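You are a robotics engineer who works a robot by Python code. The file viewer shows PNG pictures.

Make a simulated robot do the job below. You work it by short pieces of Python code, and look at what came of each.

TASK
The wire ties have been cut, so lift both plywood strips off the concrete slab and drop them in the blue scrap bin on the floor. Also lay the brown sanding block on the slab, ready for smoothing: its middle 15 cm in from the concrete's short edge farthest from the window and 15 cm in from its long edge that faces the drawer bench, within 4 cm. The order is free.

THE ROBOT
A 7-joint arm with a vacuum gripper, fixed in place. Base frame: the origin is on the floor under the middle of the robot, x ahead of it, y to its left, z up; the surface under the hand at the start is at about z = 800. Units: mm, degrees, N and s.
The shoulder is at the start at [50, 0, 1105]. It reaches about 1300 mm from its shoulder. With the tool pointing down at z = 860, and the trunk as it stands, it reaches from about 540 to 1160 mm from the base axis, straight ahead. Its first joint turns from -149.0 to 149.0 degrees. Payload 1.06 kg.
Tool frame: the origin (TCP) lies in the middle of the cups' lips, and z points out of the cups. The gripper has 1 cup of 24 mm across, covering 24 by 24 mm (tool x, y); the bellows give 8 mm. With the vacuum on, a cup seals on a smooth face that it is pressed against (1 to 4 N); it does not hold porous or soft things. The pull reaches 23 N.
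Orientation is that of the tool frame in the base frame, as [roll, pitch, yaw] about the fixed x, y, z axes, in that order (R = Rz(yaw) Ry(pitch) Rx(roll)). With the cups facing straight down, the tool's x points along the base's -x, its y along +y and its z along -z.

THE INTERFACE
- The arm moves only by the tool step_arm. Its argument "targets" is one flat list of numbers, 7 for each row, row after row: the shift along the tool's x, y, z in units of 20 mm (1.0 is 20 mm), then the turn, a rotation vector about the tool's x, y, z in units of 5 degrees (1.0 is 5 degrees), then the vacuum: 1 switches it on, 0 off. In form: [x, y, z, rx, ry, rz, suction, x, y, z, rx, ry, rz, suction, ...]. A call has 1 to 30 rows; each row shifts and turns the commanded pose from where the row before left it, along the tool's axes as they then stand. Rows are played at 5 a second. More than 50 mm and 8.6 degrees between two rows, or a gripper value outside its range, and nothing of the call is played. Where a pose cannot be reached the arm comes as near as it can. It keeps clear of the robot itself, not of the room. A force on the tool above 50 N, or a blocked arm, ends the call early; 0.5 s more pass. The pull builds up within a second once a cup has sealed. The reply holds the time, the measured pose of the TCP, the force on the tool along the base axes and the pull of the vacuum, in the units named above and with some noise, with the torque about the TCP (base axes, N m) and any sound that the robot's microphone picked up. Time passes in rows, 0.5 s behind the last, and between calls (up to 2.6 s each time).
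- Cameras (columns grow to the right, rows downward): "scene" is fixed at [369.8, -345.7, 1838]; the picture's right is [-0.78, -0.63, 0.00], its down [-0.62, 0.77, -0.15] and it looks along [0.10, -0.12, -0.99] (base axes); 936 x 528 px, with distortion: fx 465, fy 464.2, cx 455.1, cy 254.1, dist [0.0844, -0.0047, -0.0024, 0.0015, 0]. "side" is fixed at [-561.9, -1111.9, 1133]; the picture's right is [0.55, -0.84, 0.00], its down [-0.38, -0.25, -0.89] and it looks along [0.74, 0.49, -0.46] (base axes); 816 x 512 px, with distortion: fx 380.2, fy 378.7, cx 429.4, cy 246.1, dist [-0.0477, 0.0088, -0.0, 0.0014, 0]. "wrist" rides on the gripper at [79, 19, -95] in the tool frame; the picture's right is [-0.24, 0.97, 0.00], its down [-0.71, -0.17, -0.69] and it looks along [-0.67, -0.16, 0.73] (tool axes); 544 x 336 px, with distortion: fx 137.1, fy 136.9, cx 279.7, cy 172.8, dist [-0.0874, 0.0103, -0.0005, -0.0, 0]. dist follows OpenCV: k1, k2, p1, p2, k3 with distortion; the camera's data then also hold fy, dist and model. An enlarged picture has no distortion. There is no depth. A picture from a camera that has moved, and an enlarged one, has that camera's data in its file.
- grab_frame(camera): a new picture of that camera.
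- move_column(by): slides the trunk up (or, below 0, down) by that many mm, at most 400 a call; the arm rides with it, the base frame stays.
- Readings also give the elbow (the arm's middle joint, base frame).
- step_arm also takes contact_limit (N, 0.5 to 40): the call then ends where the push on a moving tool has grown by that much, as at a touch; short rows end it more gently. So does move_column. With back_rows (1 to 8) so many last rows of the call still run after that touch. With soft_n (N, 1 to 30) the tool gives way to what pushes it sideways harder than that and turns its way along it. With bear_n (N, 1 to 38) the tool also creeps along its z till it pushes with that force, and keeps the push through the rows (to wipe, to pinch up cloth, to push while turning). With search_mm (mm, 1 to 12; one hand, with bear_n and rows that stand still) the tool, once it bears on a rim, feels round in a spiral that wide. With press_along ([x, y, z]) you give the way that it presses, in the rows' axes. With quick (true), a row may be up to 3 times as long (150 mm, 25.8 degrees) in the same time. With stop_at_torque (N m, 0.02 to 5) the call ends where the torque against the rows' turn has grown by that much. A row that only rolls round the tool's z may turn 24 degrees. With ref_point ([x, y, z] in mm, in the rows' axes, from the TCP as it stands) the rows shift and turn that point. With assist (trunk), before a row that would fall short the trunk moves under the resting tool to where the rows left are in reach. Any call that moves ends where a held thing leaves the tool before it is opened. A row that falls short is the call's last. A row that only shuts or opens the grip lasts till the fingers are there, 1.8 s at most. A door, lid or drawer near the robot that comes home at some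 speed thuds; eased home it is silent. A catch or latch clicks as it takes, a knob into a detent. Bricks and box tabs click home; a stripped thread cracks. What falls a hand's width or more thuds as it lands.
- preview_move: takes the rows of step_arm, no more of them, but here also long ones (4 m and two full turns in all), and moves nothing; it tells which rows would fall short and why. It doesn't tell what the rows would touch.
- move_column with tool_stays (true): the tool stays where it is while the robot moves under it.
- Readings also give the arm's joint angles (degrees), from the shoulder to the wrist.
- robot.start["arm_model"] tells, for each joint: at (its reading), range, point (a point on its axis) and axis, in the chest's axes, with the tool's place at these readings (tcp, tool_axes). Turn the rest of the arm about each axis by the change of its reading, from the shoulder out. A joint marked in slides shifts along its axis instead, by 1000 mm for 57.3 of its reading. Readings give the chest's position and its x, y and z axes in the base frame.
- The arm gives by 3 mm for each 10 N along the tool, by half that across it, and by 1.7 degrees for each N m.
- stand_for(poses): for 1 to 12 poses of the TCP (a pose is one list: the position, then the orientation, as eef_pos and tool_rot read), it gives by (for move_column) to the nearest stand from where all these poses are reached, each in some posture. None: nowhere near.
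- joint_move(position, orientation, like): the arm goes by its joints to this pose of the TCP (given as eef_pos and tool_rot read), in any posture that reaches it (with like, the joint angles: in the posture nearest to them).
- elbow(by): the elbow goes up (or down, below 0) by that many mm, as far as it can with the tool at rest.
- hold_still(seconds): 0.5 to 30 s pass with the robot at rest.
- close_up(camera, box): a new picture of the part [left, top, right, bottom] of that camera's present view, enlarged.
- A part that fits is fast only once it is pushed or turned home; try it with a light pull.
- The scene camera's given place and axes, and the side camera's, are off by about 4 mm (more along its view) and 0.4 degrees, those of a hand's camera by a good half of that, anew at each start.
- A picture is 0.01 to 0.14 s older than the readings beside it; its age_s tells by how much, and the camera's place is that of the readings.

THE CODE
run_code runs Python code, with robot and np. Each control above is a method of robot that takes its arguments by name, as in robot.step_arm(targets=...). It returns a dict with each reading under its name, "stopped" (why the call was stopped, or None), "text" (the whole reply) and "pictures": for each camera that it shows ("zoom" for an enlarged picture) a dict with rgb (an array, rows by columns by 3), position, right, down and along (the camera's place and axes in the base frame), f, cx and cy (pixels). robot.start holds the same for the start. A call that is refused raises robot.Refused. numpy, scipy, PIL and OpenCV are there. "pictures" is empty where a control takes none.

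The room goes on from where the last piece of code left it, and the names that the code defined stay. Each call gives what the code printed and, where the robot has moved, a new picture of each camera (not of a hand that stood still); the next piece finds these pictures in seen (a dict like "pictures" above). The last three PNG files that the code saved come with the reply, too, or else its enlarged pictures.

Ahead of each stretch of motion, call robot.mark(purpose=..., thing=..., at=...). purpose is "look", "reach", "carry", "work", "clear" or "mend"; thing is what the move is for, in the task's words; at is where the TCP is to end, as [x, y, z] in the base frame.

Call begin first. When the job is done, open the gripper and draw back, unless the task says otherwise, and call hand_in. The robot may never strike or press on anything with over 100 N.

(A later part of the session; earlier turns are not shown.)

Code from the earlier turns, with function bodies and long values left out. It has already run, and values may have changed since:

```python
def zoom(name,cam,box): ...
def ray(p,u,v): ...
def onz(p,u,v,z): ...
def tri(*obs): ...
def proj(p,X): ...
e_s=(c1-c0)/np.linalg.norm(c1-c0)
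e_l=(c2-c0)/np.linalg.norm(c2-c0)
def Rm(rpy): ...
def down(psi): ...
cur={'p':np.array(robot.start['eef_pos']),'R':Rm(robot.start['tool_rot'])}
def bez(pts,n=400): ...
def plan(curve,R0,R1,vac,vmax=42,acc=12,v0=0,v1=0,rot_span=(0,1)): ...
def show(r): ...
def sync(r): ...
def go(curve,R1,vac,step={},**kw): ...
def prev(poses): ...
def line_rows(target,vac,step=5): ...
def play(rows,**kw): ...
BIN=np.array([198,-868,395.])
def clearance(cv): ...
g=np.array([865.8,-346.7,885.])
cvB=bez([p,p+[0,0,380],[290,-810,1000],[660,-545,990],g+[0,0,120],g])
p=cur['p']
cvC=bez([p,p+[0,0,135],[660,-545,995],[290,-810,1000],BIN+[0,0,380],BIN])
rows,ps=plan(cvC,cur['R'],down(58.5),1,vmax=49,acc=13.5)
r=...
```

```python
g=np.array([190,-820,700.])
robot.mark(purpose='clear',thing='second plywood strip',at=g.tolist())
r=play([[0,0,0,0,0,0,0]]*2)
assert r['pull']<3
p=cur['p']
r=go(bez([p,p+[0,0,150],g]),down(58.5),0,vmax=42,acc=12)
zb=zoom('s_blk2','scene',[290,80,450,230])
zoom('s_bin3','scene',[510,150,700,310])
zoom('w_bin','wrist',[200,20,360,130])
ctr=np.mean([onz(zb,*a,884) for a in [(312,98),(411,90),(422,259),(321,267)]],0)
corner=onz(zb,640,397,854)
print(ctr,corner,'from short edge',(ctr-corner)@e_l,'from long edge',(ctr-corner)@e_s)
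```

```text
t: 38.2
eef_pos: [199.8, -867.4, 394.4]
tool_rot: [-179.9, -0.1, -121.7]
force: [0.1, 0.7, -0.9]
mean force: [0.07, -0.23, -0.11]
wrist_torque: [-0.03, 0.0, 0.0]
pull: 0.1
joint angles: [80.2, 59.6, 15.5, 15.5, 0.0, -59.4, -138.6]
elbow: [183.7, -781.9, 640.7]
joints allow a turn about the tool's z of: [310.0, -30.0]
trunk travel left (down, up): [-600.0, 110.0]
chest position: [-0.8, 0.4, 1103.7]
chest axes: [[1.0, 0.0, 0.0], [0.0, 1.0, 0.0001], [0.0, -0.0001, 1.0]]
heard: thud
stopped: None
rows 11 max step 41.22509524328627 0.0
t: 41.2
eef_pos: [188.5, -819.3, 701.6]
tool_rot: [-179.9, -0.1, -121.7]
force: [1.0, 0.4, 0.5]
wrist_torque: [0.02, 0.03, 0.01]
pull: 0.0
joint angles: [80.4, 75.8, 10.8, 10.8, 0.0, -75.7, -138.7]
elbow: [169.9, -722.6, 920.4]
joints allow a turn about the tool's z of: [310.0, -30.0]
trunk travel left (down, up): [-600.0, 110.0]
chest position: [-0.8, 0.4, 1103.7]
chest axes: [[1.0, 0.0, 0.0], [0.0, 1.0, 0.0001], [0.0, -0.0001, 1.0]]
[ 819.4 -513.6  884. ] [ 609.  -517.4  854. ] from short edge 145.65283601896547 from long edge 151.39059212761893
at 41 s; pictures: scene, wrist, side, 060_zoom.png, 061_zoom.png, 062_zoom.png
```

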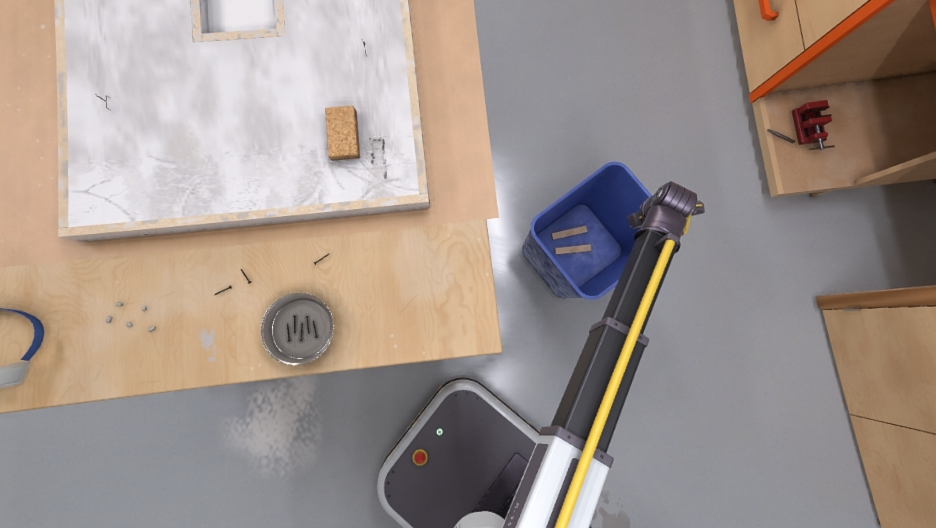

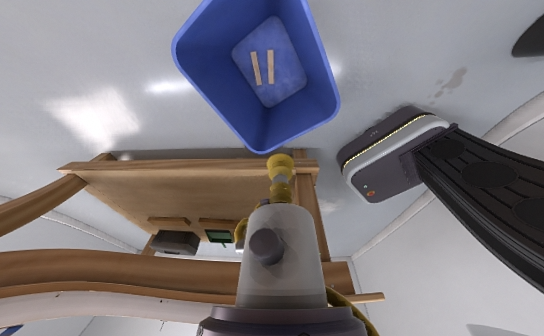

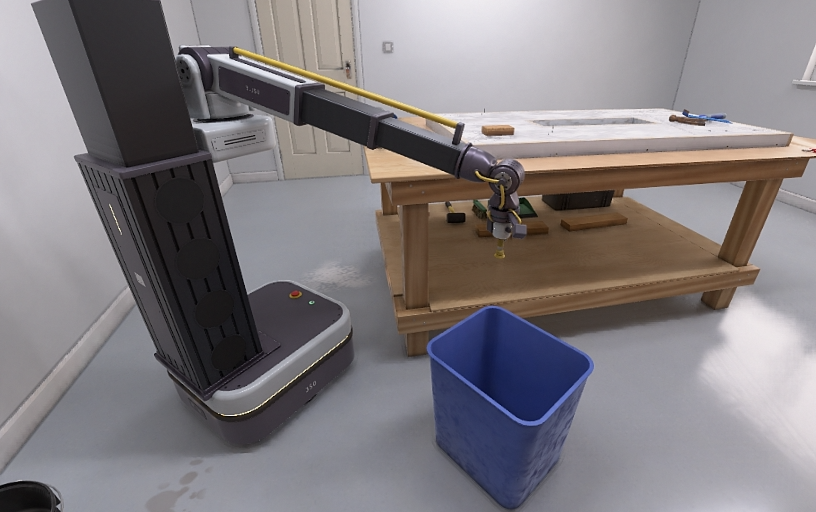

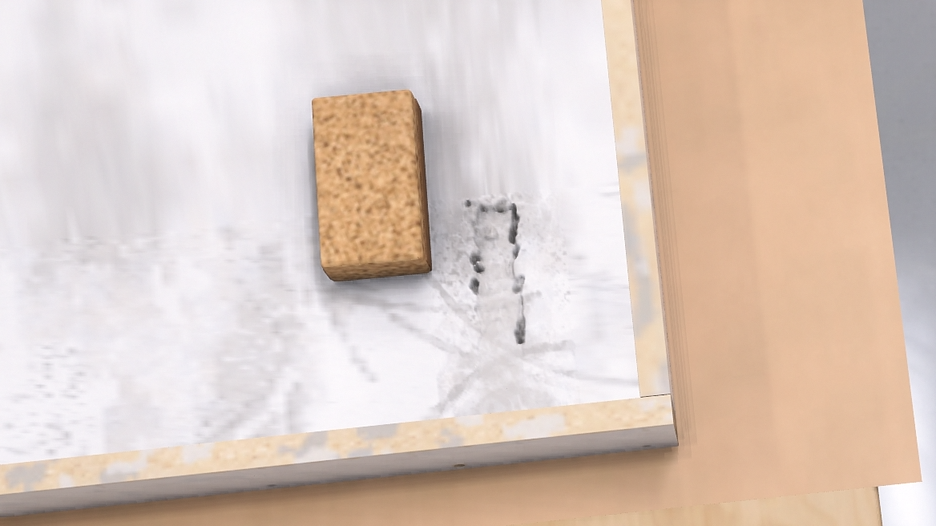

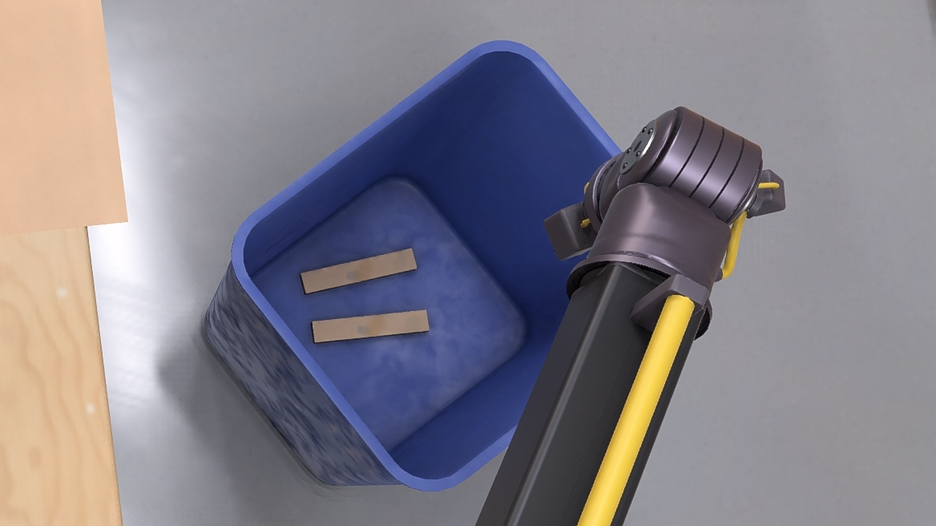

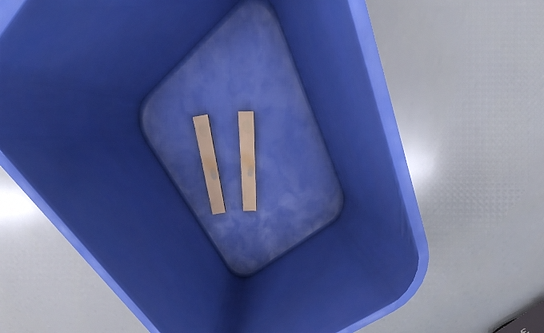

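Request:
hand_in()

```text
Handed in.
```

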